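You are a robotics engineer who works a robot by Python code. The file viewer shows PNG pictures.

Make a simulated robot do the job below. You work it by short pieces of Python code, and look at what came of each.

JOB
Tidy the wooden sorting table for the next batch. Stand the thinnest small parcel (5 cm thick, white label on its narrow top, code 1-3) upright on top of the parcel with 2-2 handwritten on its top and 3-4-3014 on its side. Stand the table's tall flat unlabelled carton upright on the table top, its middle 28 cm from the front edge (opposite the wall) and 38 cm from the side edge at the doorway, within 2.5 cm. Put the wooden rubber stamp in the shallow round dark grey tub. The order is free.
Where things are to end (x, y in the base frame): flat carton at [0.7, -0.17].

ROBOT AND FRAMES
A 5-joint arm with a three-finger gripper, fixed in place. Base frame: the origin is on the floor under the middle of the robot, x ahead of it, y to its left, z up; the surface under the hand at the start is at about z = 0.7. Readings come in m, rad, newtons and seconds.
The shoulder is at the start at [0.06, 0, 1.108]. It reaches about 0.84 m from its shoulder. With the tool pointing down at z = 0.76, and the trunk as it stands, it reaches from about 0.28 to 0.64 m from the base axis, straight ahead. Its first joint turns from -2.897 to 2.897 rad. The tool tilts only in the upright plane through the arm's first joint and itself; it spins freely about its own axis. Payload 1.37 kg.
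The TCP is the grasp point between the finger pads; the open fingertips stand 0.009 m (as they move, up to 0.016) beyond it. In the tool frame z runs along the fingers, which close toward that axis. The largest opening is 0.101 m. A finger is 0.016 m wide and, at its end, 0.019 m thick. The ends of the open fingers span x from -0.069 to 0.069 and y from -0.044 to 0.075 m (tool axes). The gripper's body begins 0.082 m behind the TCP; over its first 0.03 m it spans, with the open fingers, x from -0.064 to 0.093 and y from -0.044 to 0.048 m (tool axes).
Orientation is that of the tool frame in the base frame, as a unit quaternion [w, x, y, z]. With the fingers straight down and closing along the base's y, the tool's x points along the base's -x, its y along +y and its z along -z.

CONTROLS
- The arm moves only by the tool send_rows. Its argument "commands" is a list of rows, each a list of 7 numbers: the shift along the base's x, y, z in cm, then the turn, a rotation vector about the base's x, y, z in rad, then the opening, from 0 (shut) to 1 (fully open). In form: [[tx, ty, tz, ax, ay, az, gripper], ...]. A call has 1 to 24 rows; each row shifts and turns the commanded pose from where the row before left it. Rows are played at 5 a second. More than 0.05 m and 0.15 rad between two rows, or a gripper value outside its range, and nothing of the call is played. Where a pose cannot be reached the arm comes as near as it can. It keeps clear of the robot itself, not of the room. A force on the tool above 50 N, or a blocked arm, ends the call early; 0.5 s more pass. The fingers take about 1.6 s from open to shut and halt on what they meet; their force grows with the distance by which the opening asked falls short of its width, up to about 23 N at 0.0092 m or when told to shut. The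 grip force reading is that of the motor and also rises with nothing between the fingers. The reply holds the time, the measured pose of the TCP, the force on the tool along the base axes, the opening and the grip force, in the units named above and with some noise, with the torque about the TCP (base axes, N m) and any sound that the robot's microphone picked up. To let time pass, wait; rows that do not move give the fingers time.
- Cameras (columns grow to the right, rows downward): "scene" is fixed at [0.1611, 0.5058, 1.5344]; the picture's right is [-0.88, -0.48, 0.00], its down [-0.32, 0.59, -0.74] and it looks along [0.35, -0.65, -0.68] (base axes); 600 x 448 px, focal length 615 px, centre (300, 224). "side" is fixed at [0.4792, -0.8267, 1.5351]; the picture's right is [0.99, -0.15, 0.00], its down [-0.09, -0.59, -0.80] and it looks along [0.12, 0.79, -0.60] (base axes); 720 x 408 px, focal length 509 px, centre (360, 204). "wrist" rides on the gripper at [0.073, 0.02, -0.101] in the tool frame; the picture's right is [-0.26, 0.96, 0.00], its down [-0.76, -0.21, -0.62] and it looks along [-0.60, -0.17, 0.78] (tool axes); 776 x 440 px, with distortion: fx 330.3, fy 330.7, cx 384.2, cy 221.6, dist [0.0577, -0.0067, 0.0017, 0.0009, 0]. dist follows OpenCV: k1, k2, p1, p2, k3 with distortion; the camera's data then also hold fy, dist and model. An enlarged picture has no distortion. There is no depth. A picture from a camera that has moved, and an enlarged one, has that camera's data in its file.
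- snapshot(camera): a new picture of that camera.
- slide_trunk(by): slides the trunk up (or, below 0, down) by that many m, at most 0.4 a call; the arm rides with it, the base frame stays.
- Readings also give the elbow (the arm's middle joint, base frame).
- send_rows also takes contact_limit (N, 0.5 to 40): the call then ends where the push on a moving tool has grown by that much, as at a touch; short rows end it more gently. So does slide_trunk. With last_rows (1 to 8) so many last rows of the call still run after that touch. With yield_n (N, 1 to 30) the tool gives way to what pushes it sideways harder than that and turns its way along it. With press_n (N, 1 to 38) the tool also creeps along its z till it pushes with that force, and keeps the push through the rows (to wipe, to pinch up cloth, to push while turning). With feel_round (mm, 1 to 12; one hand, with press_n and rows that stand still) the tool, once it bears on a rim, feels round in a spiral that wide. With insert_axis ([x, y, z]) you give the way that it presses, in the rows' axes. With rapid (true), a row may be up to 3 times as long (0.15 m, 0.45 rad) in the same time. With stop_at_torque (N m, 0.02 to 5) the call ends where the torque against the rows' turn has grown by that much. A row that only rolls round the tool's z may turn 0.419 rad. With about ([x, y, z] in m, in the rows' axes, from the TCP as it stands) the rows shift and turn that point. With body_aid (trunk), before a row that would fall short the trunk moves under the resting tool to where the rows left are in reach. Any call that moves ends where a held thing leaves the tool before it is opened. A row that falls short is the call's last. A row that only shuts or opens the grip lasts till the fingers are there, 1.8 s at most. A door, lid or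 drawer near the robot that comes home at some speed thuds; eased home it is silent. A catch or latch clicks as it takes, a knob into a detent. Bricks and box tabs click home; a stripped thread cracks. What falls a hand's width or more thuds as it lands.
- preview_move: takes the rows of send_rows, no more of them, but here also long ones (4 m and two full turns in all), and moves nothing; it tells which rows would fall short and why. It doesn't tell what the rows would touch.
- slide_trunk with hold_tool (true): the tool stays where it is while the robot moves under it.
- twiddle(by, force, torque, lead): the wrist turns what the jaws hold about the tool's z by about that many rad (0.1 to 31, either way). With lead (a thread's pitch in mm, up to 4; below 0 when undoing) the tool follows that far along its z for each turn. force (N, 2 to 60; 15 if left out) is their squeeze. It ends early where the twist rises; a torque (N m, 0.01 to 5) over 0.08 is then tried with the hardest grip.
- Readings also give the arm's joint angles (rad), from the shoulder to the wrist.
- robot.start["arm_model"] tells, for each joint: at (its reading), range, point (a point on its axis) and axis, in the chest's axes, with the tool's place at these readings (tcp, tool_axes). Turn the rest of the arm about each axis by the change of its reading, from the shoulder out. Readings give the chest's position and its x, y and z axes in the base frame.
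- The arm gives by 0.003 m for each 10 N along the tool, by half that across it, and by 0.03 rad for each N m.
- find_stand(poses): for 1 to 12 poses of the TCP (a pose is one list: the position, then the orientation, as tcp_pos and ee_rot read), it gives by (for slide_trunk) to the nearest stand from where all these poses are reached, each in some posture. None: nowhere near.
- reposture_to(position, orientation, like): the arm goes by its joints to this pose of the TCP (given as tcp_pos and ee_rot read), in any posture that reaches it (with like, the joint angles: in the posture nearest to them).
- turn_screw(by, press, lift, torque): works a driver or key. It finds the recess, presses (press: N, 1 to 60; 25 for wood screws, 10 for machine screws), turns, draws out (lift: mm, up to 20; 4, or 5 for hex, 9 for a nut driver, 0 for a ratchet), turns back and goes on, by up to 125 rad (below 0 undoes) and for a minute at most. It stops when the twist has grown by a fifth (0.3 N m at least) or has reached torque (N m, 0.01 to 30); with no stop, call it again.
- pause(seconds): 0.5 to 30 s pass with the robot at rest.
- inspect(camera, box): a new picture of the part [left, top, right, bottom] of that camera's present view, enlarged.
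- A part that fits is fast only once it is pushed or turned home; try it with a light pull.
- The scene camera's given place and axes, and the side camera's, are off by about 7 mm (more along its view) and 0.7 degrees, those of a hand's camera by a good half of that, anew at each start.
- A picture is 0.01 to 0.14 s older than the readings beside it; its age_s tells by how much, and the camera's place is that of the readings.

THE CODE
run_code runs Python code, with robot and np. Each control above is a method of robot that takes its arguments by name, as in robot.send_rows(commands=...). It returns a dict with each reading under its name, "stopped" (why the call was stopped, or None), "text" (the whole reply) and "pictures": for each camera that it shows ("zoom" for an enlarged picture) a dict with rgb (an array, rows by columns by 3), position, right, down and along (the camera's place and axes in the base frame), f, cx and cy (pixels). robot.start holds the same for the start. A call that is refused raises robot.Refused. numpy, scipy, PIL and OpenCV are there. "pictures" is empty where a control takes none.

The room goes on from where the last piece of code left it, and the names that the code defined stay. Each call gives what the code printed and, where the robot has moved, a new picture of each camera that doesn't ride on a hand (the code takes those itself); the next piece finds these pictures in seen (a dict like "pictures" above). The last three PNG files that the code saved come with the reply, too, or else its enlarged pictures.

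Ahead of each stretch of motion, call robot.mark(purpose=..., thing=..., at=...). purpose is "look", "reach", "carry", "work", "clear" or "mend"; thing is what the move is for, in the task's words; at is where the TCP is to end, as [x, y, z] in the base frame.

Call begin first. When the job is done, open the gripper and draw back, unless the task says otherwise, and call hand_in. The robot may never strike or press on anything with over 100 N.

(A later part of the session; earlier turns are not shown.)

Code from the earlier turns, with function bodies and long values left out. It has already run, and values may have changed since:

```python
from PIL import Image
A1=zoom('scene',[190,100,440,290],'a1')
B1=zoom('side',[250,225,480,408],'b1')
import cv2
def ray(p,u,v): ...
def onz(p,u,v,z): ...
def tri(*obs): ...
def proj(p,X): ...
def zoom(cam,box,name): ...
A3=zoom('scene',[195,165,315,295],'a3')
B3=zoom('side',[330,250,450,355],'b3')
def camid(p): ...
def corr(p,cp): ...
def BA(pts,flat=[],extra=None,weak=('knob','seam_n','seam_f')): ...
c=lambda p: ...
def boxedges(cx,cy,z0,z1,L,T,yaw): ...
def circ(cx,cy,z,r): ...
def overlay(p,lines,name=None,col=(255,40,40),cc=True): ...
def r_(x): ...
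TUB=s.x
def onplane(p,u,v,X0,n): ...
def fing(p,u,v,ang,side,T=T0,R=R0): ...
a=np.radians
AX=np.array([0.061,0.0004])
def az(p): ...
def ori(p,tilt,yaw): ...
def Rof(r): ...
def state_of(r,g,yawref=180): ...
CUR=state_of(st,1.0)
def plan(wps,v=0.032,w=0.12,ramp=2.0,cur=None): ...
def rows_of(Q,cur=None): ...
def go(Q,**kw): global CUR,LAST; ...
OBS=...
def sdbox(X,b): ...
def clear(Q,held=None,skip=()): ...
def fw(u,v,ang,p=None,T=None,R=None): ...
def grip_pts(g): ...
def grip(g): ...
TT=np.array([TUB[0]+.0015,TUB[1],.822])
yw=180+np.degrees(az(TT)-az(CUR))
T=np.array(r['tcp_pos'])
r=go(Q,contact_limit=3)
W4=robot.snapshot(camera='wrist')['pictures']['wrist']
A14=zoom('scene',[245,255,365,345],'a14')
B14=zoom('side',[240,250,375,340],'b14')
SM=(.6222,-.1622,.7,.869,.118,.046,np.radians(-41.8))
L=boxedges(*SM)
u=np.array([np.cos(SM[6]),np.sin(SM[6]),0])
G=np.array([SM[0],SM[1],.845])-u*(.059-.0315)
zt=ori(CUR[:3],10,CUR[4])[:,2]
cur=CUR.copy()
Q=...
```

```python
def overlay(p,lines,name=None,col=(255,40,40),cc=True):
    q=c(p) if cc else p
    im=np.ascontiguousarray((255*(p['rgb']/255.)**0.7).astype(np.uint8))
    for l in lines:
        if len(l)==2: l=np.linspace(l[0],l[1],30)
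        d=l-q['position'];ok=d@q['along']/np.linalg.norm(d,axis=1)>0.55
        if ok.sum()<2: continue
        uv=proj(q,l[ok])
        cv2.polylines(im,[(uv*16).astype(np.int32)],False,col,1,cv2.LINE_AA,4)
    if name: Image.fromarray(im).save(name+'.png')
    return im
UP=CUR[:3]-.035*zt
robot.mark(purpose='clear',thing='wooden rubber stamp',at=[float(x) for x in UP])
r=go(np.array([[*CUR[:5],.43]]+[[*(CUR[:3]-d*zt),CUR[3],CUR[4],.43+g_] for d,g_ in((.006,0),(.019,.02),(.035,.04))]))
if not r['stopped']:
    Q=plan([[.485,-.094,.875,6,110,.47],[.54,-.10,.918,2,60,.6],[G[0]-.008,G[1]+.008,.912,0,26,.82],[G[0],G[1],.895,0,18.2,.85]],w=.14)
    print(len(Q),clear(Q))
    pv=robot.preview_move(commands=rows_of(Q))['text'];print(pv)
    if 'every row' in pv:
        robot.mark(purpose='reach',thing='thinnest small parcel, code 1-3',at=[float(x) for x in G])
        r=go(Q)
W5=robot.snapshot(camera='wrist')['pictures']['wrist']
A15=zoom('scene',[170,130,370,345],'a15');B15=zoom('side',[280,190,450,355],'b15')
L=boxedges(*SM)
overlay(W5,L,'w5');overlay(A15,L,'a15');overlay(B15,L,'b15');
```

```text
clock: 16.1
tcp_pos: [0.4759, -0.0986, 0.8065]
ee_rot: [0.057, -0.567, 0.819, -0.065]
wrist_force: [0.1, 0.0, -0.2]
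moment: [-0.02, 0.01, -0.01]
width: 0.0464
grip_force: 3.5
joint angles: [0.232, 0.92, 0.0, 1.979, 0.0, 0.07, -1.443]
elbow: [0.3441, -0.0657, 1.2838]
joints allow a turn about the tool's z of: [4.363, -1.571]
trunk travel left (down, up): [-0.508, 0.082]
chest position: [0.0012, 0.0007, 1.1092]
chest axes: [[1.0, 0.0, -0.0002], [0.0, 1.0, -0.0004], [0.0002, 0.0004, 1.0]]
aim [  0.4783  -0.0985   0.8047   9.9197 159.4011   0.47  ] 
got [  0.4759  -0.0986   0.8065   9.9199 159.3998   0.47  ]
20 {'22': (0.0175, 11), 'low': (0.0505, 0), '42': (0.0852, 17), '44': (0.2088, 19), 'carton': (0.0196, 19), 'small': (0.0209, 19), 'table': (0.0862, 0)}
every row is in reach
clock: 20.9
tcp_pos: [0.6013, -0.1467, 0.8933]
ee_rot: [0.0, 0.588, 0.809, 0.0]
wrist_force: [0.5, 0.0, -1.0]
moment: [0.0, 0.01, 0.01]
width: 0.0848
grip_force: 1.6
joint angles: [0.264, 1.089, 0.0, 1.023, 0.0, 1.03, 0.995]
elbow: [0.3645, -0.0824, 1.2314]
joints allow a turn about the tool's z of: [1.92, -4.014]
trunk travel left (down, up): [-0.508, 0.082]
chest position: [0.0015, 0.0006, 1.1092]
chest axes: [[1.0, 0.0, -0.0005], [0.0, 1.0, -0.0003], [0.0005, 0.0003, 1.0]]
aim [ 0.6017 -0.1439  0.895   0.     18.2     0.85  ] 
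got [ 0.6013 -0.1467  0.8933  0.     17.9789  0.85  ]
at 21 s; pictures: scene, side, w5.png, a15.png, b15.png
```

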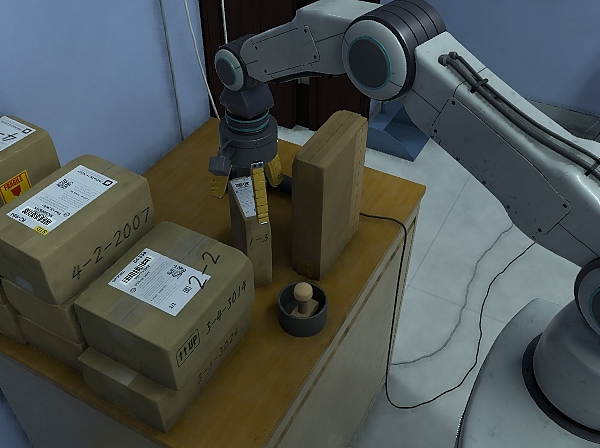

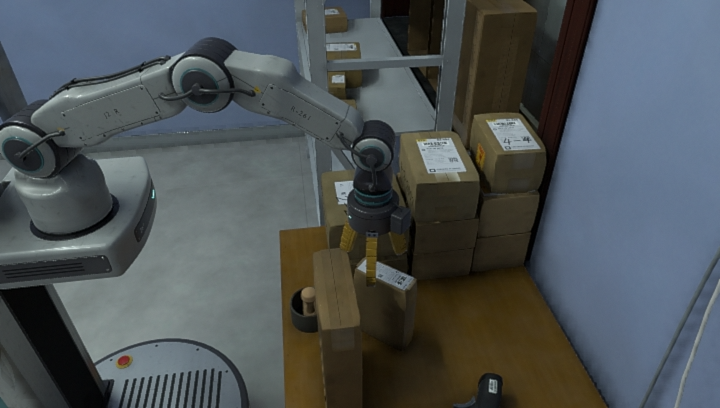

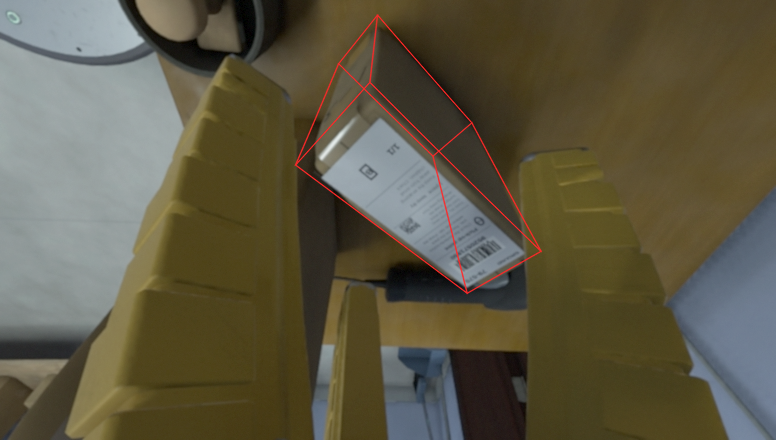

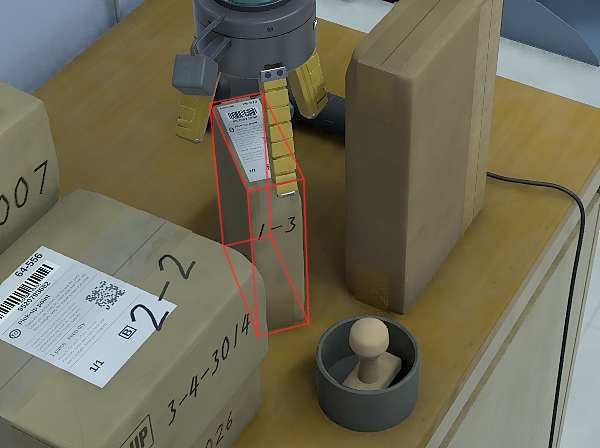

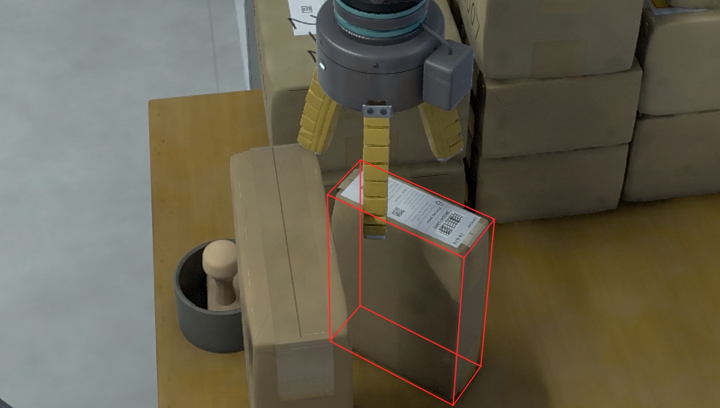

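```python
def sync():
    CUR[:3]=LAST['tcp_pos']
sync()
Q=plan([[G[0],G[1],.878,0,18.2,.85],[*G,0,18.2,.85]],v=.016)
r=go(Q)
if not r['stopped'] and np.linalg.norm(np.array(r['tcp_pos'])-G)<.004 and np.linalg.norm(r['wrist_force'])<3:
    r=grip(.48)
W6=robot.snapshot(camera='wrist')['pictures']['wrist']
A15=zoom('scene',[180,150,330,300],'a15');B15=zoom('side',[310,220,450,355],'b15')
overlay(W6,L,'w5');overlay(A15,L,'a15');overlay(B15,L,'b15');
```

```text
clock: 22.5
tcp_pos: [0.6002, -0.1412, 0.8448]
ee_rot: [0.0, 0.588, 0.809, 0.0]
wrist_force: [0.0, 0.1, 0.4]
moment: [-0.02, -0.04, 0.0]
width: 0.0848
grip_force: 1.4
joint angles: [0.257, 1.171, 0.0, 1.031, 0.0, 0.939, 1.002]
elbow: [0.3745, -0.0799, 1.2068]
joints allow a turn about the tool's z of: [1.92, -4.014]
trunk travel left (down, up): [-0.508, 0.082]
chest position: [0.0015, 0.0006, 1.1092]
chest axes: [[1.0, 0.0, -0.0005], [0.0, 1.0, -0.0003], [0.0005, 0.0003, 1.0]]
aim [ 0.6017 -0.1439  0.845   0.     18.2     0.85  ] 
got [ 0.6002 -0.1412  0.8448  0.     17.9789  0.85  ]
clock: 24.3
tcp_pos: [0.5999, -0.1411, 0.8451]
ee_rot: [0.0, 0.588, 0.809, 0.0]
wrist_force: [0.2, -1.8, 2.0]
mean force: [-0.02, -0.42, 0.74]
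moment: [-0.05, -0.02, -0.02]
width: 0.0498
grip_force: 8.4
joint angles: [0.257, 1.168, 0.0, 1.037, 0.0, 0.935, 1.002]
elbow: [0.3728, -0.0857, 1.2072]
joints allow a turn about the tool's z of: [1.92, -4.014]
trunk travel left (down, up): [-0.508, 0.082]
chest position: [-0.0005, -0.0003, 1.1087]
chest axes: [[1.0, -0.0001, -0.0005], [0.0001, 1.0, -0.0002], [0.0005, 0.0002, 1.0]]
aim [ 0.6017 -0.1439  0.845   0.     18.2     0.48  ] 
got [ 0.5999 -0.1411  0.8451  0.     17.9789  0.48  ]
at 24 s; pictures: scene, side, w5.png, a15.png, b15.png
```

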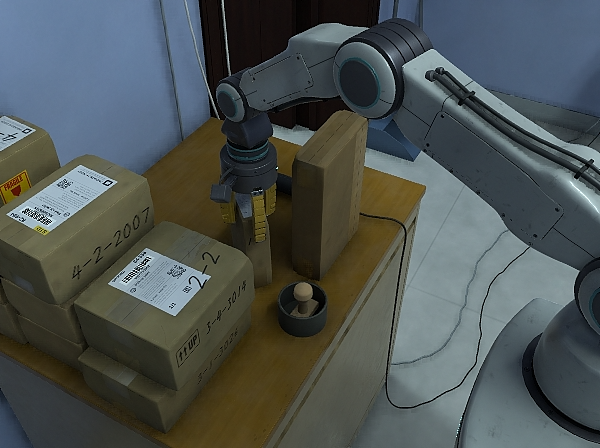

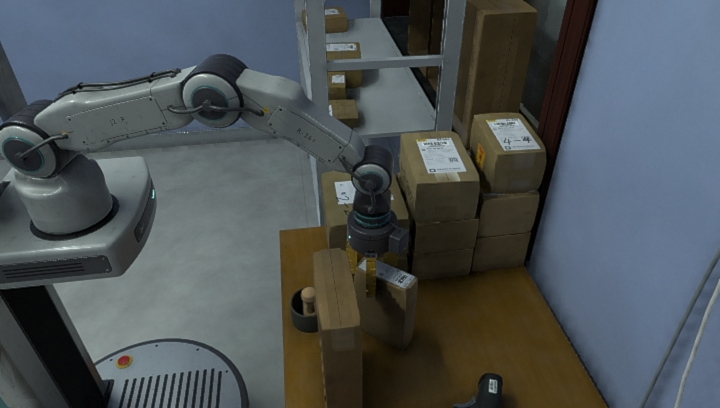

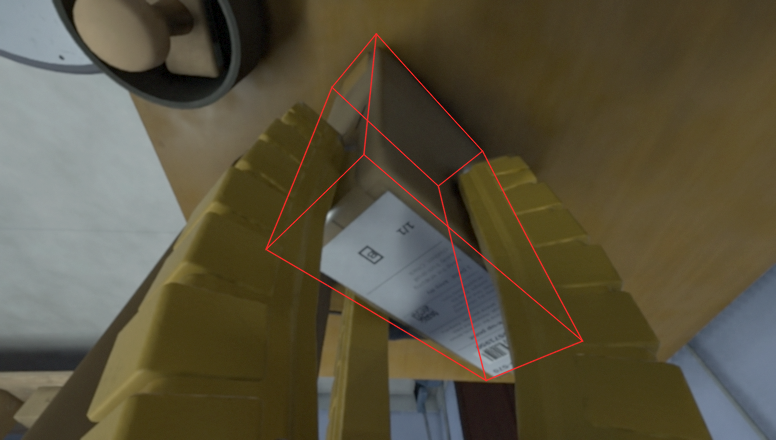

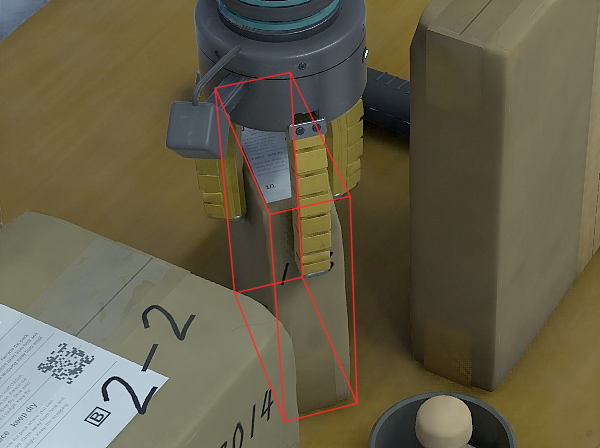

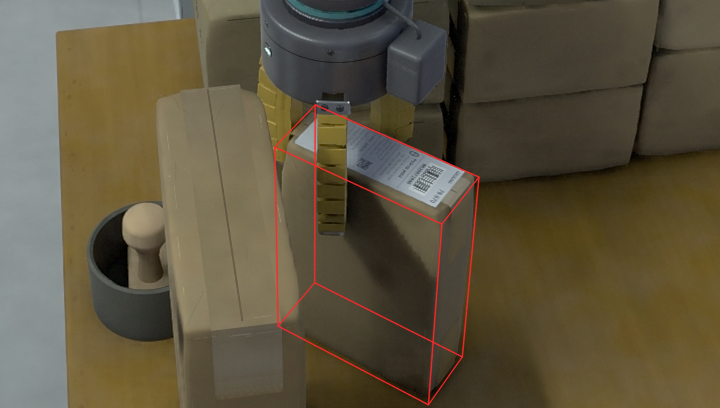

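```python
r=grip(.36)
W7=robot.snapshot(camera='wrist')['pictures']['wrist']
PL=np.array([.585,.062,1.034])
if r['grip_force']>18 and r['width']>.04:
    robot.mark(purpose='carry',thing='thinnest small parcel, code 1-3',at=[float(x) for x in PL])
    r=robot.slide_trunk(by=0.075);print(r['text']);LAST=r;CUR[2]+=.075
W8=robot.snapshot(camera='wrist')['pictures']['wrist']
A15=zoom('scene',[170,120,340,300],'a15');B15=zoom('side',[310,195,450,355],'b15')
L=boxedges(SM[0]+.003,SM[1]-.002,.775,.944,*SM[4:])
Image.fromarray(np.vstack([overlay(W7,[]),overlay(W8,L)])).save('w5.png');overlay(A15,L,'a15');overlay(B15,L,'b15');
```

```text
clock: 25.2
tcp_pos: [0.5997, -0.1407, 0.8453]
ee_rot: [-0.001, 0.588, 0.809, 0.0]
wrist_force: [-0.3, -2.4, 2.4]
mean force: [0.47, -1.86, 2.23]
moment: [-0.03, 0.15, 0.0]
width: 0.049
grip_force: 20.5
joint angles: [0.255, 1.169, 0.0, 1.031, 0.0, 0.941, 1.004]
elbow: [0.3738, -0.0811, 1.2088]
joints allow a turn about the tool's z of: [1.92, -4.014]
trunk travel left (down, up): [-0.508, 0.082]
chest position: [-0.0007, -0.0004, 1.1087]
chest axes: [[1.0, -0.0001, -0.0003], [0.0001, 1.0, -0.0001], [0.0003, 0.0001, 1.0]]
aim [ 0.6017 -0.1439  0.845   0.     18.2     0.36  ] 
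got [ 0.5997 -0.1407  0.8453 -0.1067 17.979   0.36  ]
clock: 26.7
tcp_pos: [0.5992, -0.1415, 0.9199]
ee_rot: [-0.002, 0.589, 0.808, -0.001]
wrist_force: [-0.2, -0.4, -2.4]
moment: [0.08, 0.09, 0.02]
width: 0.0483
grip_force: 20.6
joint angles: [0.255, 1.168, 0.0, 1.037, 0.0, 0.939, 1.004]
elbow: [0.3739, -0.0797, 1.286]
trunk travel left (down, up): [-0.583, 0.007]
chest position: [0.0012, 0.0012, 1.1814]
chest axes: [[1.0, 0.0, -0.0008], [0.0, 1.0, -0.0002], [0.0008, 0.0002, 1.0]]
at 27 s; pictures: scene, side, w5.png, a15.png, b15.png
```

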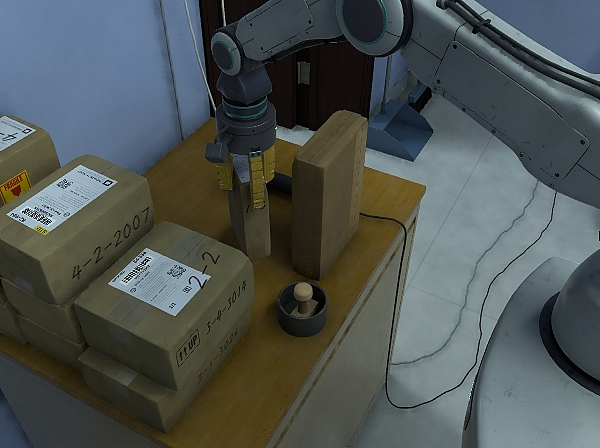

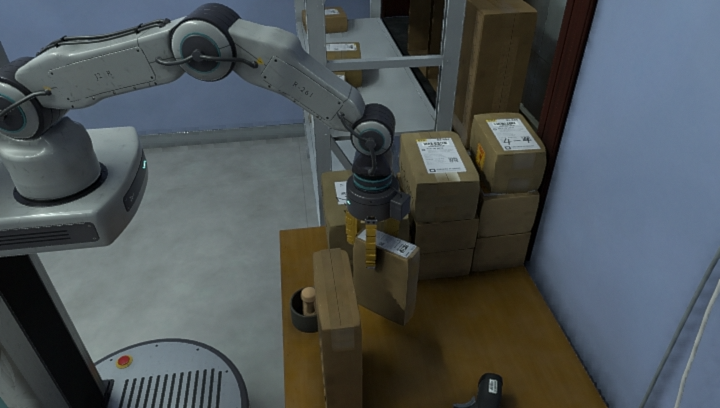

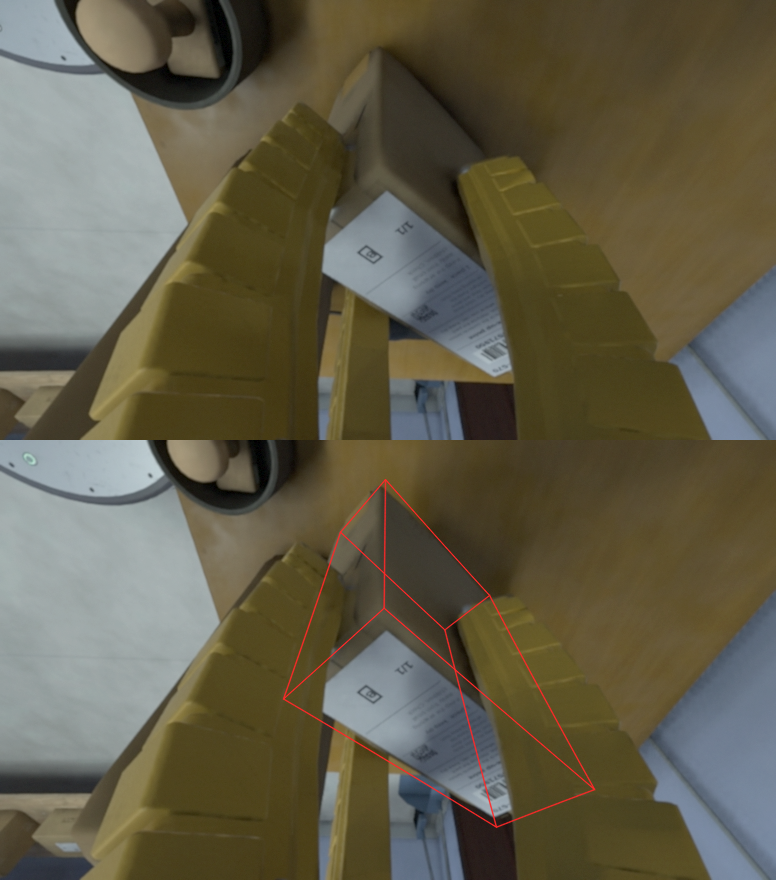

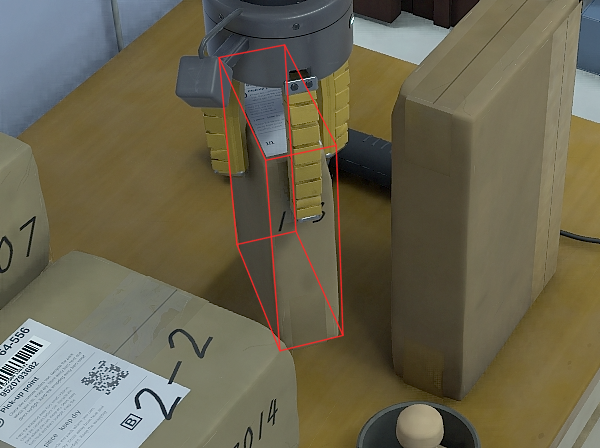

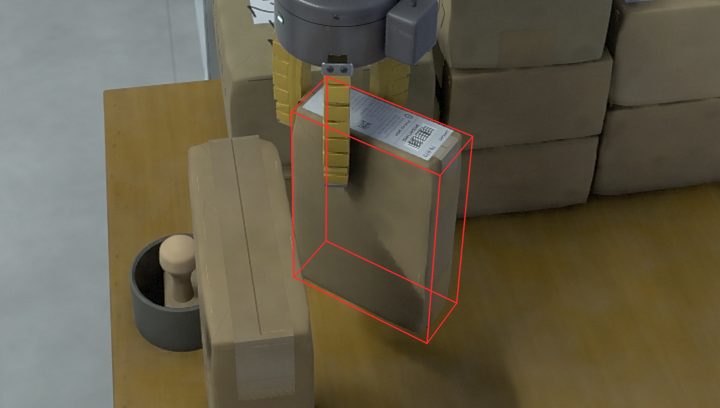

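```python
sync()
Rn=Rof(LAST);Tn=np.array(LAST['tcp_pos'])
held=np.vstack([np.linspace(l[0],l[1],12) for l in L]);held=(held-Tn)@Rn
PL=np.array([.613,.100,1.034])
Q=plan([[.600,-.138,1.0,0,14,.36],[.603,-.095,1.058,0,2,.36],[.609,.02,1.066,0,-20,.36],[PL[0],PL[1]-.008,1.058,0,-29,.36],[PL[0],PL[1],1.045,0,-30,.36]],v=.026)
print(len(Q),clear(Q,skip=['small']),clear(Q,held,skip=['small']))
pv=robot.preview_move(commands=rows_of(Q))['text'];print(pv)
if 'every row' in pv:
    robot.mark(purpose='carry',thing='thinnest small parcel, code 1-3',at=[float(x) for x in PL])
    r=go(Q)
W9=robot.snapshot(camera='wrist')['pictures']['wrist']
A15=zoom('scene',[60,130,280,340],'a15');B15=zoom('side',[300,95,440,230],'b15')
T=np.array(r['tcp_pos']);L=boxedges(T[0],T[1]-.0345,T[2]-.145,T[2]+.024,.118,.046,np.pi/2)
overlay(W9,L,'w5');overlay(A15,L,'a15');overlay(B15,L,'b15');
```

```text
16 {'22': (0.0796, 0), 'low': (0.1503, 0), '42': (0.0823, 15), '44': (0.1952, 15), 'carton': (0.0301, 0), 'table': (0.2127, 0)} {'22': (0.011, 15), 'low': (0.0678, 0), '42': (0.0609, 11), '44': (0.2093, 10), 'carton': (0.0407, 0), 'table': (0.0813, 0)}
every row is in reach
clock: 30.9
tcp_pos: [0.6132, 0.1011, 1.0461]
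ee_rot: [0.001, 0.867, 0.498, 0.002]
wrist_force: [0.4, 0.0, -3.0]
moment: [0.11, 0.01, -0.02]
width: 0.0483
grip_force: 19.9
joint angles: [-0.178, 0.986, 0.0, 0.937, 0.0, 1.213, 2.274]
elbow: [0.3551, 0.0547, 1.3394]
joints allow a turn about the tool's z of: [0.698, -5.236]
trunk travel left (down, up): [-0.583, 0.007]
chest position: [0.0005, 0.0003, 1.1828]
chest axes: [[1.0, 0.0, -0.0007], [0.0, 1.0, -0.001], [0.0007, 0.001, 1.0]]
aim [  0.613   0.1     1.045   0.    -30.      0.36 ] 
got [  0.6132   0.1011   1.0461   0.2543 -30.2543   0.36  ]
at 31 s; pictures: scene, side, w5.png, a15.png, b15.png
```

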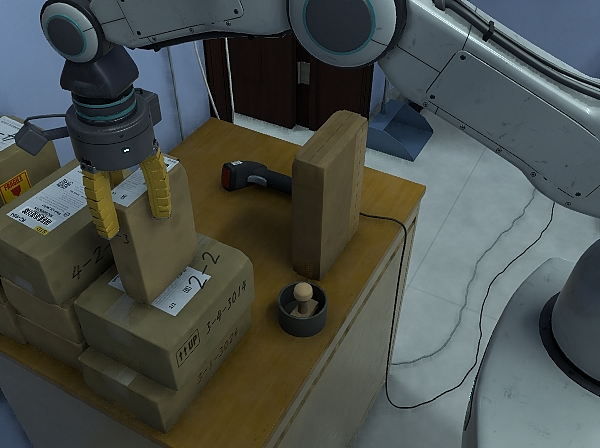

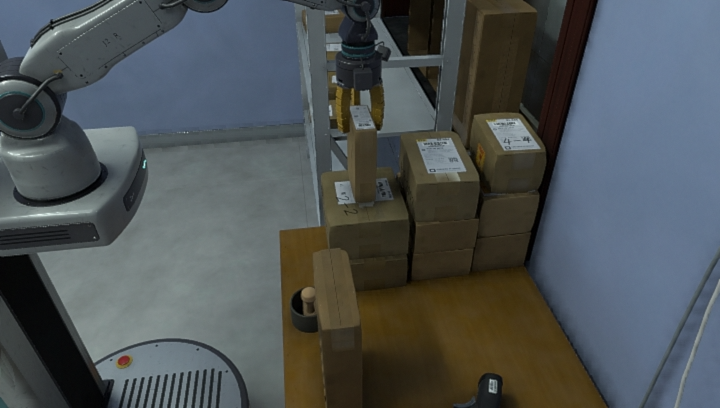

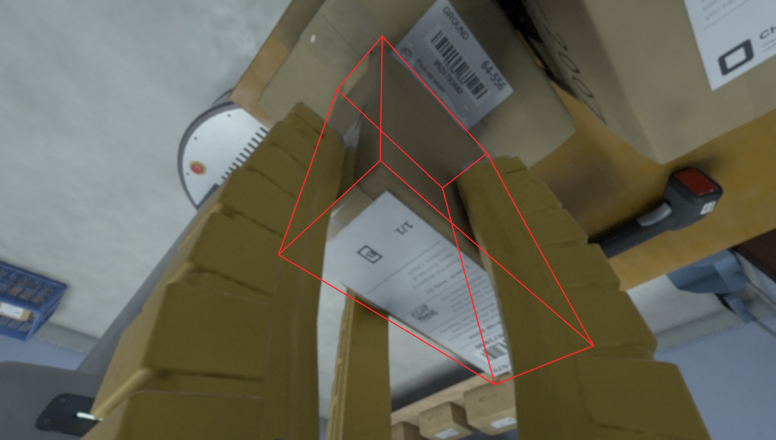

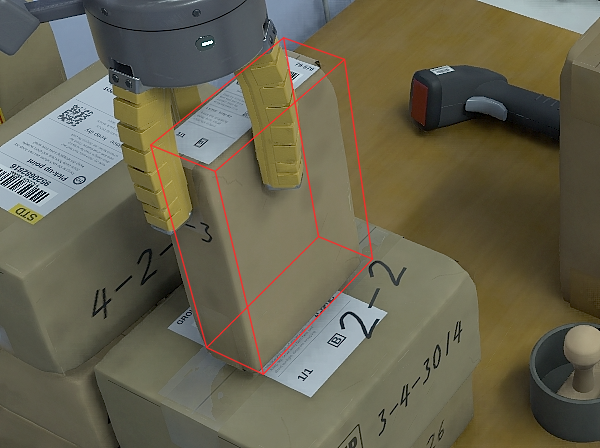

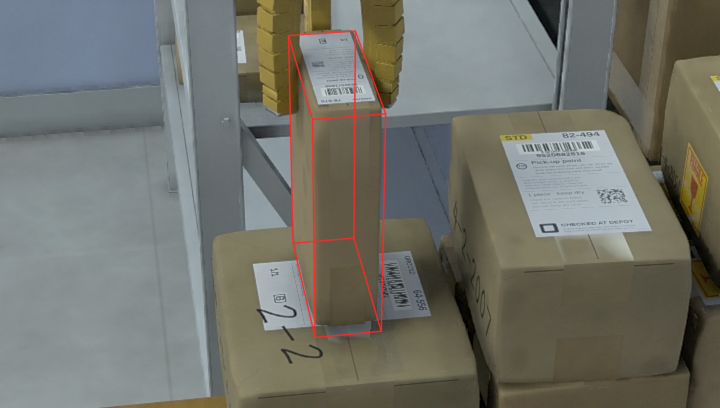

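```python
Q=np.array([[PL[0],PL[1],z,0,-30,.36] for z in (1.041,1.038,1.0355,1.0335,1.0315,1.0295,1.0275,1.0255)])
r=go(Q,contact_limit=4)
W9=robot.snapshot(camera='wrist')['pictures']['wrist']
A15=zoom('scene',[60,130,280,340],'a15');B15=zoom('side',[300,95,440,230],'b15')
# how far does the upright tool reach toward the carton's place?
TG=np.array([.699,-.169]);e=(TG-AX)/np.linalg.norm(TG-AX);print(np.linalg.norm(TG-AX),np.degrees(az(TG)))
for rad,t in[(.59,0),(.595,0),(.60,0),(.603,0),(.606,0),(.61,0),(.61,1.5),(.61,3)]:
    q=np.r_[AX+e*rad,.945,t,45,.5];mid=np.r_[.6,-.05,1.0,0,10,.5]
    print(rad,t,robot.preview_move(commands=rows_of([mid,q]))['text'])
```

```text
clock: 32.7
tcp_pos: [0.6143, 0.0977, 1.0329]
ee_rot: [0.001, 0.867, 0.499, 0.001]
wrist_force: [-0.1, 0.3, -1.9]
moment: [0.16, -0.03, 0.04]
width: 0.049
grip_force: 21.0
joint angles: [-0.175, 1.002, 0.0, 0.951, 0.0, 1.185, 2.271]
elbow: [0.3578, 0.052, 1.3383]
joints allow a turn about the tool's z of: [0.698, -5.236]
trunk travel left (down, up): [-0.582, 0.008]
chest position: [0.0003, 0.0004, 1.1828]
chest axes: [[1.0, 0.0, -0.0005], [0.0, 1.0, -0.001], [0.0005, 0.001, 1.0]]
stopped in row 6: the force on the tool changed by as much as was asked; the commanded pose now lies on the row's line, as far along as the tool got
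aim [  0.613    0.1      1.0255   0.     -30.       0.36  ] 
got [  0.6143   0.0977   1.0329   0.1468 -30.1549   0.36  ]
0.6601063247689722 -14.869914647537481
0.59 0 every row is in reach
0.595 0 every row is in reach
0.6 0 every row is in reach
0.603 0 every row is in reach
0.606 0 every row is in reach
0.61 0 would fall short: row 2 (row 2: the arm is stretched; short by 0.005 m and 0.017 rad; no clear posture reaches the last pose from here; with body_aid the robot looks for a place from which the rows are in reach)
0.61 1.5 every row is in reach
0.61 3 every row is in reach
at 33 s; pictures: scene, side, a15.png, b15.png
```

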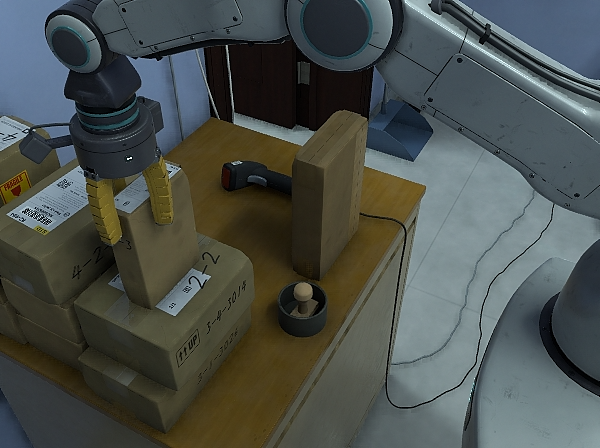

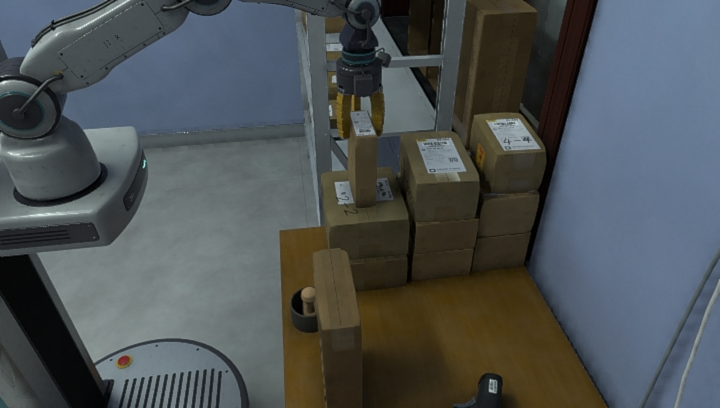

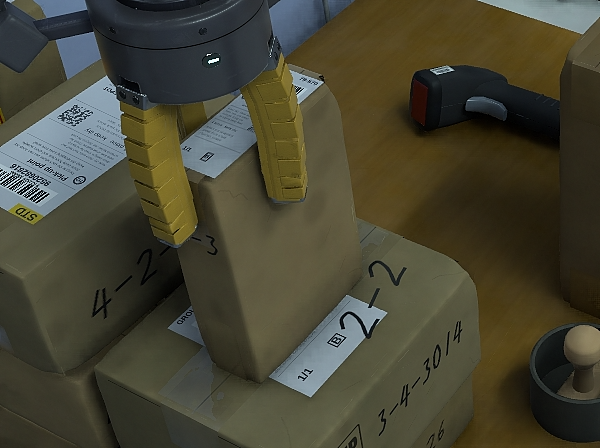

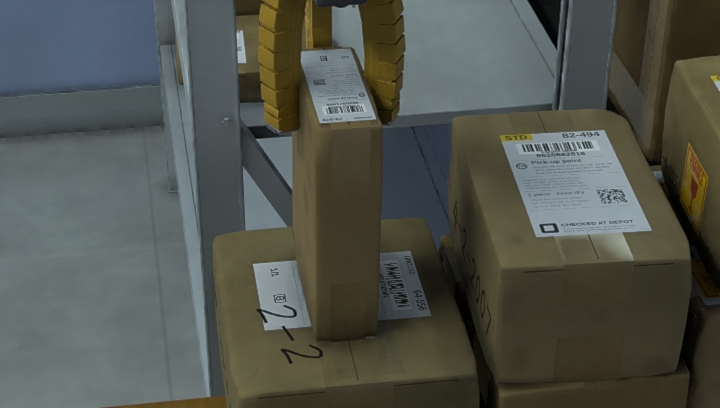

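```python
OBS['small']=(.614,.0635,.889,1.058,.12,.047,np.pi/2)
CA=(.5205,-.269,.7,.9635,.170,.060,np.pi/2)
GC=np.array([.5205,-.2185,.942])
x0,y0,z0=CUR[:3];t0,w0=CUR[3:5]
robot.mark(purpose='clear',thing='thinnest small parcel, code 1-3',at=[float(x0),float(y0),1.085])
r=go(np.array([[x0,y0,z0,t0,w0,.70]]+[[x0,y0,z,t0,w0,g] for z,g in((1.04,.76),(1.055,.82),(1.073,.86),(1.085,.9))]))
if not r['stopped']:
    Q=plan([[.606,.06,1.098,0,-30,.93],[.575,-.06,1.092,0,-30,.97],[.530,-.195,1.035,0,-30,.97],[GC[0],GC[1],.992,0,-30,.97]],v=.032)
    print(len(Q),clear(Q),clear([[*GC,0,-30,.97]]))
    pv=robot.preview_move(commands=rows_of(Q))['text'];print(pv)
    if 'every row' in pv:
        robot.mark(purpose='reach',thing='tall flat unlabelled carton',at=[float(x) for x in GC])
        r=go(Q)
W10=robot.snapshot(camera='wrist')['pictures']['wrist']
A15=zoom('scene',[240,80,420,290],'a15');B15=zoom('side',[260,190,420,408],'b15')
L=boxedges(*CA)
overlay(W10,L,'w5');overlay(A15,L,'a15');overlay(B15,L,'b15');
```

```text
clock: 34.5
tcp_pos: [0.6121, 0.0999, 1.0867]
ee_rot: [0.001, 0.867, 0.499, 0.001]
wrist_force: [-0.3, 0.2, 0.4]
moment: [-0.01, -0.01, 0.02]
width: 0.0897
grip_force: 0.7
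joint angles: [-0.178, 0.953, 0.0, 0.853, 0.0, 1.333, 2.272]
elbow: [0.3508, 0.0536, 1.3531]
joints allow a turn about the tool's z of: [0.698, -5.236]
trunk travel left (down, up): [-0.582, 0.008]
chest position: [0.0002, 0.0004, 1.1828]
chest axes: [[1.0, 0.0, -0.0004], [0.0, 1.0, -0.001], [0.0004, 0.001, 1.0]]
aim [  0.6143   0.0977   1.085    0.1468 -30.1549   0.9   ] 
got [  0.6121   0.0999   1.0867   0.1464 -30.1549   0.9   ]
14 {'22': (0.1422, 13), 'low': (0.2275, 13), '42': (0.1098, 0), '44': (0.1873, 0), 'carton': (0.0246, 13), 'small': (0.0258, 5), 'table': (0.2825, 13)} {'22': (0.1156, 0), 'low': (0.1844, 0), '42': (0.1678, 0), '44': (0.2798, 0), 'carton': (0.0063, 0), 'small': (0.1415, 0), 'table': (0.2325, 0)}
every row is in reach
clock: 38.3
tcp_pos: [0.5182, -0.2158, 0.994]
ee_rot: [-0.001, 0.865, 0.501, -0.001]
wrist_force: [0.2, 0.5, 0.2]
moment: [0.01, -0.01, 0.02]
width: 0.0947
grip_force: 0.6
joint angles: [0.44, 0.878, 0.0, 1.388, 0.0, 0.878, 1.653]
elbow: [0.3153, -0.1215, 1.3723]
joints allow a turn about the tool's z of: [1.222, -4.538]
trunk travel left (down, up): [-0.582, 0.008]
chest position: [0.0004, 0.0001, 1.1829]
chest axes: [[1.0, 0.0, -0.0002], [0.0, 1.0, -0.0001], [0.0002, 0.0001, 1.0]]
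aim [  0.5205  -0.2185   0.992    0.     -30.       0.97  ] 
got [  0.5182  -0.2158   0.994   -0.1595 -29.842    0.97  ]
at 38 s; pictures: scene, side, w5.png, a15.png, b15.png
```

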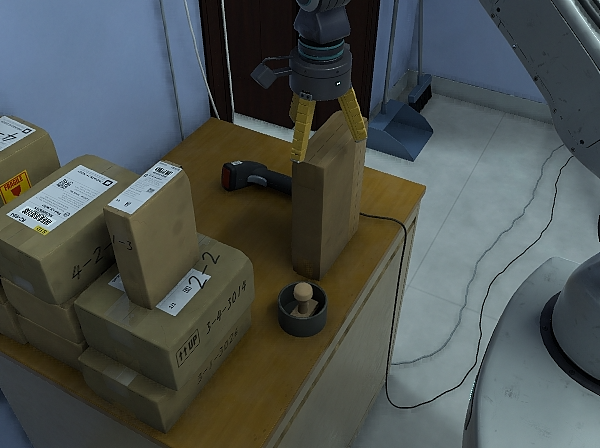

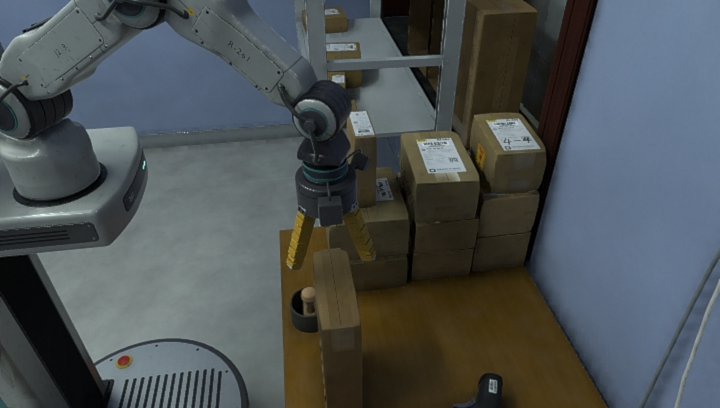

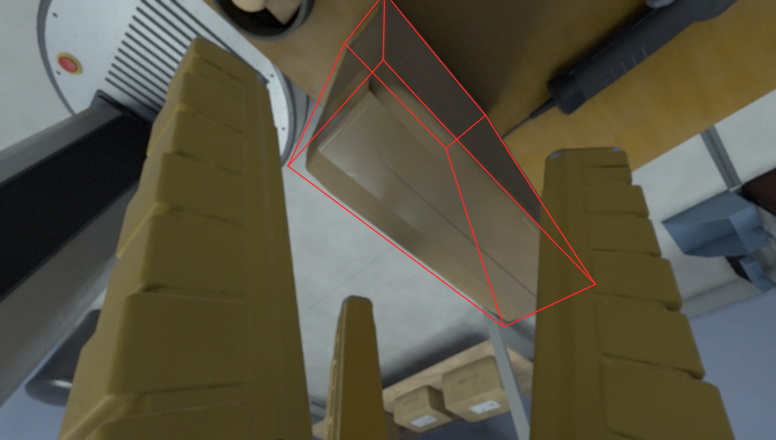

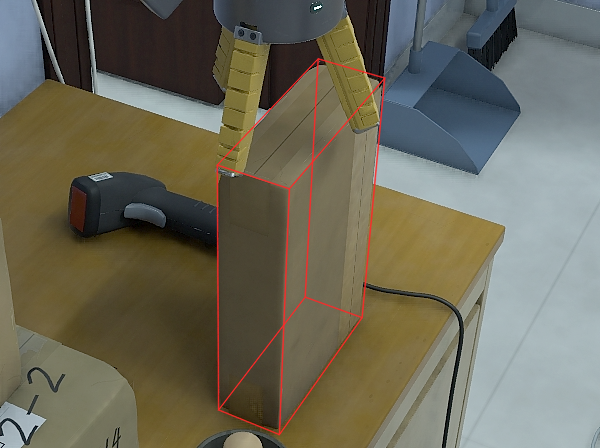

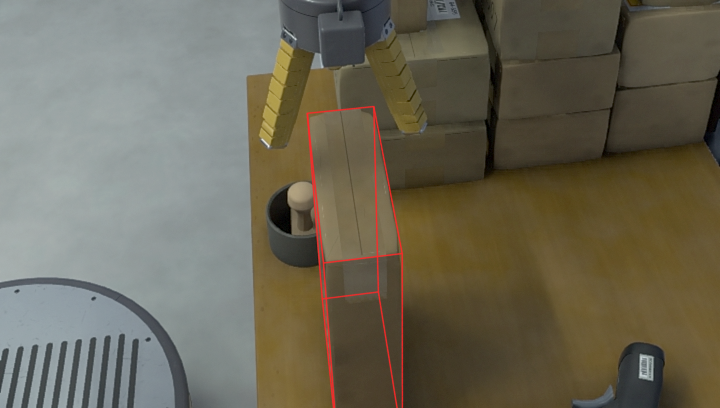

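```python
print('scanner label',tri((c(A1),115,148),(c(B1),646,360)),'handle',onz(c(W10),560,95,.715),onz(c(A15),215,225,.715))
GC=np.array([.5205,-.219,.941])
sync()
Q=plan([[GC[0],GC[1],.975,0,-30,.97],[*GC,0,-30,.95]],v=.016)
r=go(Q)
if not r['stopped'] and np.linalg.norm(np.array(r['tcp_pos'])-GC)<.004 and np.linalg.norm(r['wrist_force'])<3:
    r=grip(.48)
W11=robot.snapshot(camera='wrist')['pictures']['wrist']
A15=zoom('scene',[240,80,420,290],'a15');B15=zoom('side',[260,190,420,408],'b15')
overlay(W11,L,'w5');overlay(A15,L,'a15');overlay(B15,L,'b15');
```

```text
scanner label (array([ 0.7779, -0.3526,  0.7618]), [0.0002, 0.0002]) handle [ 0.6204 -0.3871  0.715 ] [ 0.6706 -0.3918  0.715 ]
clock: 39.9
tcp_pos: [0.5208, -0.2196, 0.9397]
ee_rot: [-0.001, 0.866, 0.501, -0.001]
wrist_force: [0.5, 0.8, -0.8]
moment: [0.0, -0.01, 0.01]
width: 0.0947
grip_force: 0.9
joint angles: [0.443, 0.991, 0.0, 1.374, 0.0, 0.778, 1.651]
elbow: [0.3367, -0.1288, 1.3366]
joints allow a turn about the tool's z of: [1.222, -4.538]
trunk travel left (down, up): [-0.582, 0.008]
chest position: [0.0004, 0.0001, 1.1829]
chest axes: [[1.0, 0.0, -0.0003], [0.0, 1.0, 0.0], [0.0003, 0.0, 1.0]]
aim [  0.5205  -0.219    0.941    0.     -30.       0.95  ] 
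got [  0.5208  -0.2196   0.9397  -0.1592 -29.8994   0.95  ]
clock: 41.1
tcp_pos: [0.5219, -0.2194, 0.9403]
ee_rot: [0.001, 0.867, 0.499, 0.0]
wrist_force: [-1.0, -1.1, -0.2]
mean force: [-0.09, -0.15, 0.01]
moment: [-0.23, 0.0, -0.05]
width: 0.0698
grip_force: 20.8
joint angles: [0.443, 0.99, 0.0, 1.375, 0.0, 0.775, 1.651]
elbow: [0.3322, -0.1309, 1.3395]
joints allow a turn about the tool's z of: [1.222, -4.538]
trunk travel left (down, up): [-0.582, 0.008]
chest position: [0.0004, 0.0, 1.1829]
chest axes: [[1.0, -0.0001, -0.0002], [0.0001, 1.0, 0.0], [0.0002, 0.0, 1.0]]
aim [  0.5205  -0.219    0.941    0.     -30.       0.48  ] 
got [  0.5219  -0.2194   0.9403   0.0943 -30.155    0.48  ]
at 41 s; pictures: scene, side, w5.png, a15.png, b15.png
```

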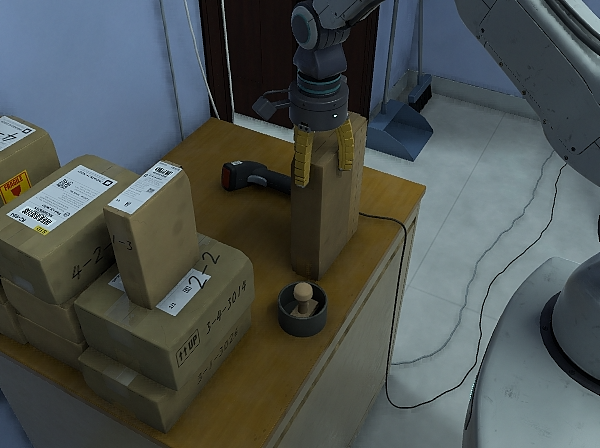

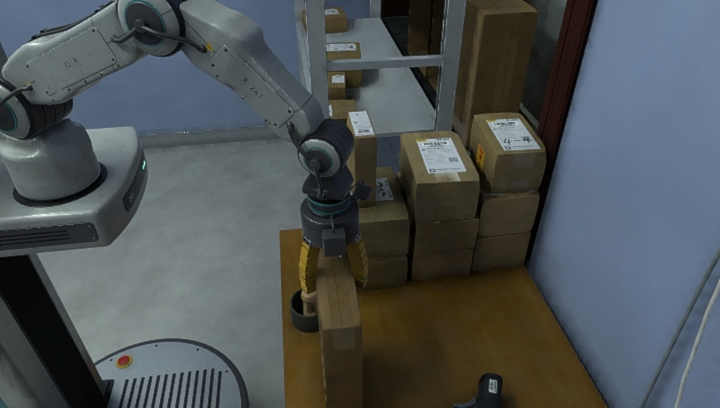

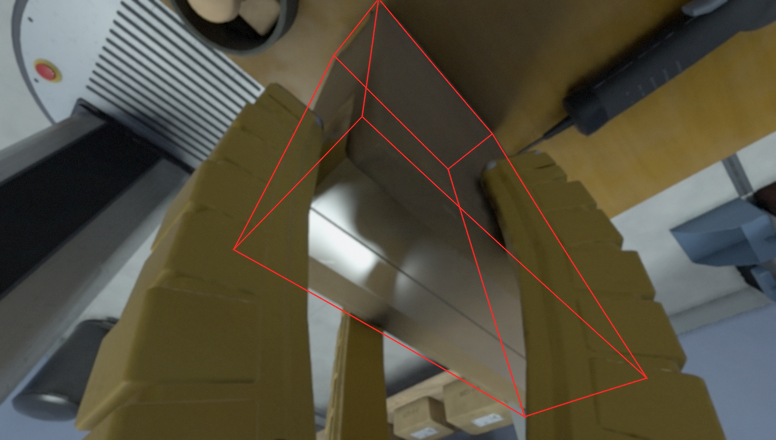

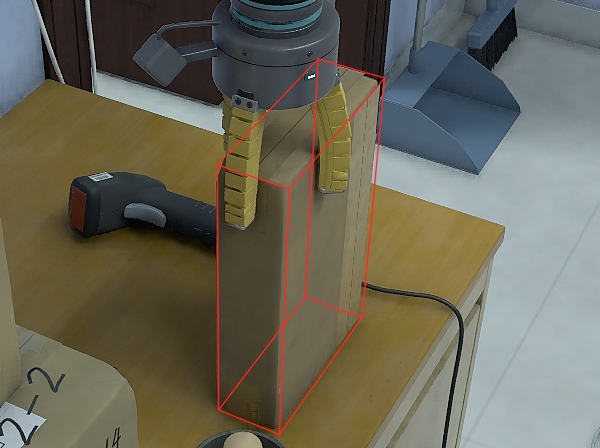

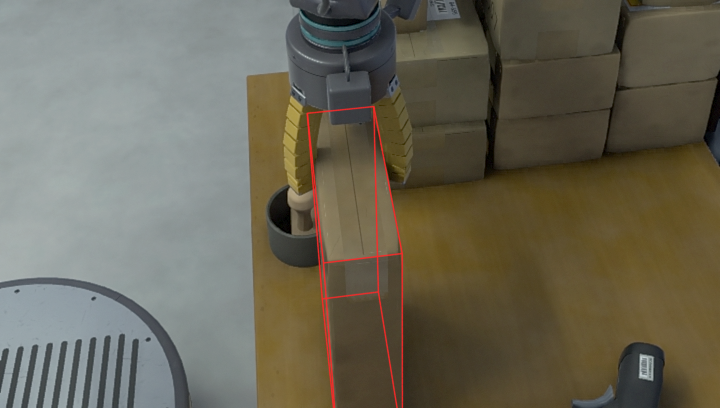

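```python
PC=np.r_[AX+e*.603,.941]
robot.mark(purpose='carry',thing='tall flat unlabelled carton',at=[float(x) for x in PC])
Tg=np.array(LAST['tcp_pos']);Rg=Rof(LAST)
LT=[(l-Tg)@Rg for l in boxedges(*CA)]
Q=np.array([[GC[0],GC[1],z,0,-30,.48] for z in(.944,.951,.960,.968,.972)])
r=go(Q)
def heldlines(r): return [l@Rof(r).T+r['tcp_pos'] for l in LT]
L=heldlines(r)
W12=robot.snapshot(camera='wrist')['pictures']['wrist']
A15=zoom('scene',[240,80,420,290],'a15');B15=zoom('side',[260,190,420,408],'b15')
overlay(W12,L,'w5');overlay(A15,L,'a15');overlay(B15,L,'b15');
```

```text
clock: 42.5
tcp_pos: [0.524, -0.2171, 0.9716]
ee_rot: [-0.001, 0.866, 0.5, 0.0]
wrist_force: [-0.5, -0.3, -1.4]
moment: [0.07, 0.0, -0.01]
width: 0.0698
grip_force: 20.9
joint angles: [0.44, 0.935, 0.0, 1.36, 0.0, 0.848, 1.653]
elbow: [0.3232, -0.1261, 1.355]
joints allow a turn about the tool's z of: [1.222, -4.538]
trunk travel left (down, up): [-0.582, 0.008]
chest position: [0.0005, 0.0, 1.1829]
chest axes: [[1.0, 0.0, -0.0004], [0.0, 1.0, 0.0], [0.0004, 0.0, 1.0]]
aim [  0.5205  -0.219    0.972    0.     -30.       0.48  ] 
got [  0.524   -0.2171   0.9716  -0.0941 -29.9985   0.48  ]
at 43 s; pictures: scene, side, w5.png, a15.png, b15.png
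```

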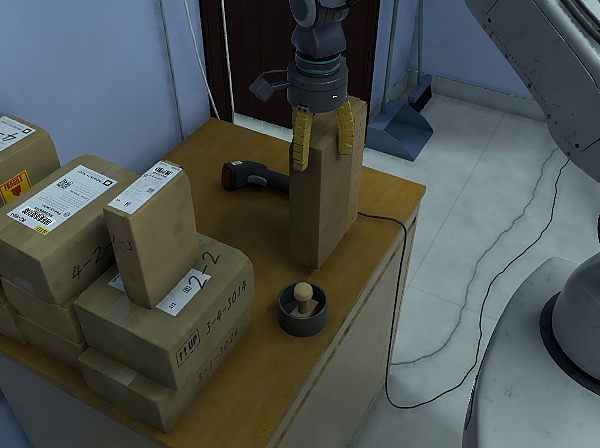

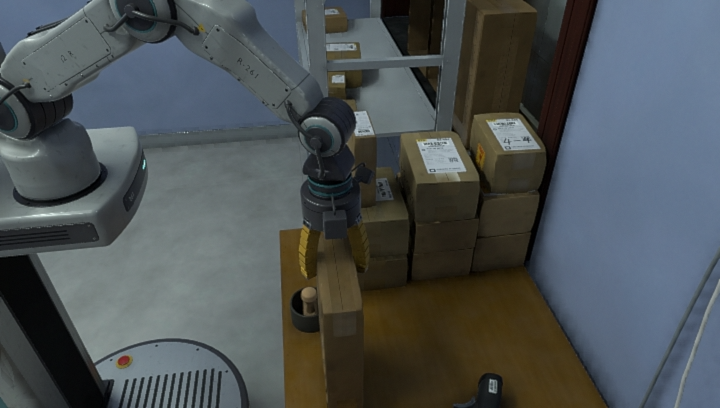

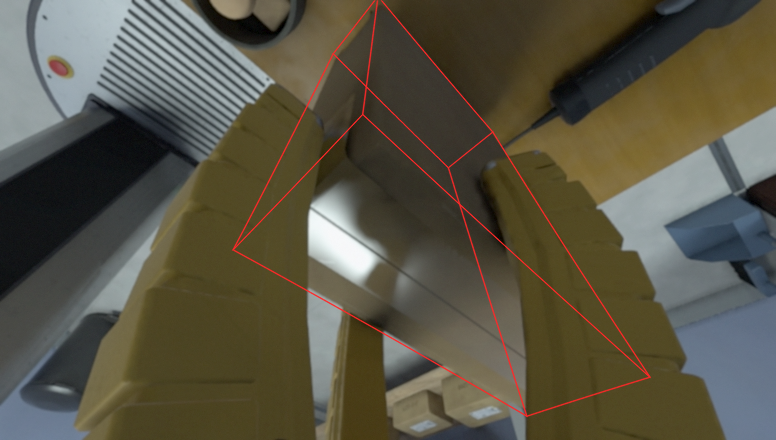

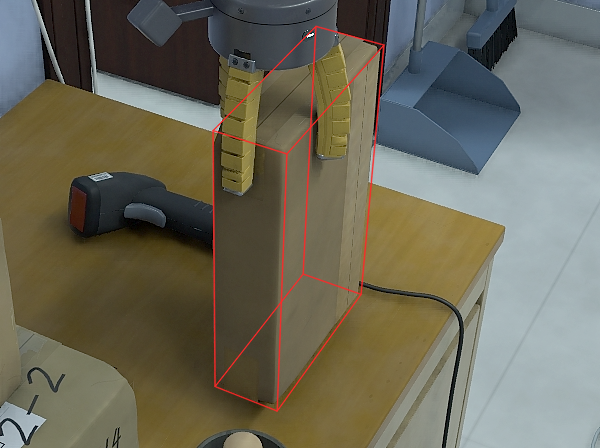

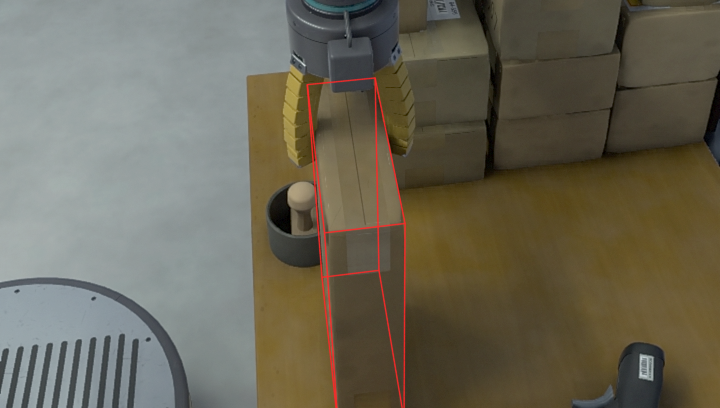

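```python
OBS['scan']=(.72,-.375,.7,.765,.22,.09,0.)
held=np.vstack([np.linspace(l[0],l[1],14) for l in LT])
CUR[:2]+=[.0015,.0005]
PC=np.array([.6412,-.169,.941])
Q=plan([[.545,-.200,.982,0,-8,.48],[.595,-.176,.978,.3,36,.48],[.630,-.170,.962,.7,57,.48],[PC[0],PC[1],.950,.8,60,.48]],v=.016,w=.11,ramp=2.5)
print(len(Q),clear(Q,skip=['carton']),clear(Q,held,skip=['carton']))
pv=robot.preview_move(commands=rows_of(Q))['text'];print(pv)
if 'every row' in pv:
    robot.mark(purpose='carry',thing='tall flat unlabelled carton',at=[float(x) for x in PC])
    r=go(Q)
L=heldlines(r);V=np.vstack(L);print('centre',V.mean(0),'bottom',V[V[:,2]<.8].mean(0),V[:,2].min())
W13=robot.snapshot(camera='wrist')['pictures']['wrist']
A15=zoom('scene',[130,90,340,300],'a15');B15=zoom('side',[320,180,500,370],'b15')
overlay(W13,L,'w5');overlay(A15,L,'a15');overlay(B15,L,'b15');
```

```text
18 {'22': (0.1041, 17), 'low': (0.1783, 17), '42': (0.0977, 17), '44': (0.2052, 17), 'small': (0.0777, 11), 'table': (0.2346, 17), 'scan': (0.2083, 17)} {'22': (0.1012, 11), 'low': (0.0959, 11), '42': (0.105, 17), '44': (0.135, 17), 'small': (0.1399, 12), 'table': (0.0092, 17), 'scan': (0.0075, 3)}
every row is in reach
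clock: 46.4
tcp_pos: [0.6412, -0.1693, 0.9499]
ee_rot: [0.009, 0.261, 0.965, 0.0]
wrist_force: [0.0, -0.5, -2.5]
moment: [0.0, 0.1, -0.02]
width: 0.0698
grip_force: 21.0
joint angles: [0.284, 1.34, 0.0, 0.513, 0.0, 1.271, 0.244]
elbow: [0.3808, -0.093, 1.225]
joints allow a turn about the tool's z of: [2.618, -3.142]
trunk travel left (down, up): [-0.582, 0.008]
chest position: [0.0006, 0.0008, 1.1825]
chest axes: [[1.0, 0.0, -0.0008], [0.0, 1.0, -0.0001], [0.0008, 0.0001, 1.0]]
aim [ 0.6412 -0.169   0.95    0.8    60.      0.48  ] 
got [ 0.6412 -0.1693  0.9499  1.0314 59.7309  0.48  ]
centre [ 0.6925 -0.1714  0.8421] bottom [ 0.6946 -0.1722  0.7104] 0.7089170904048332
at 46 s; pictures: scene, side, w5.png, a15.png, b15.png
```

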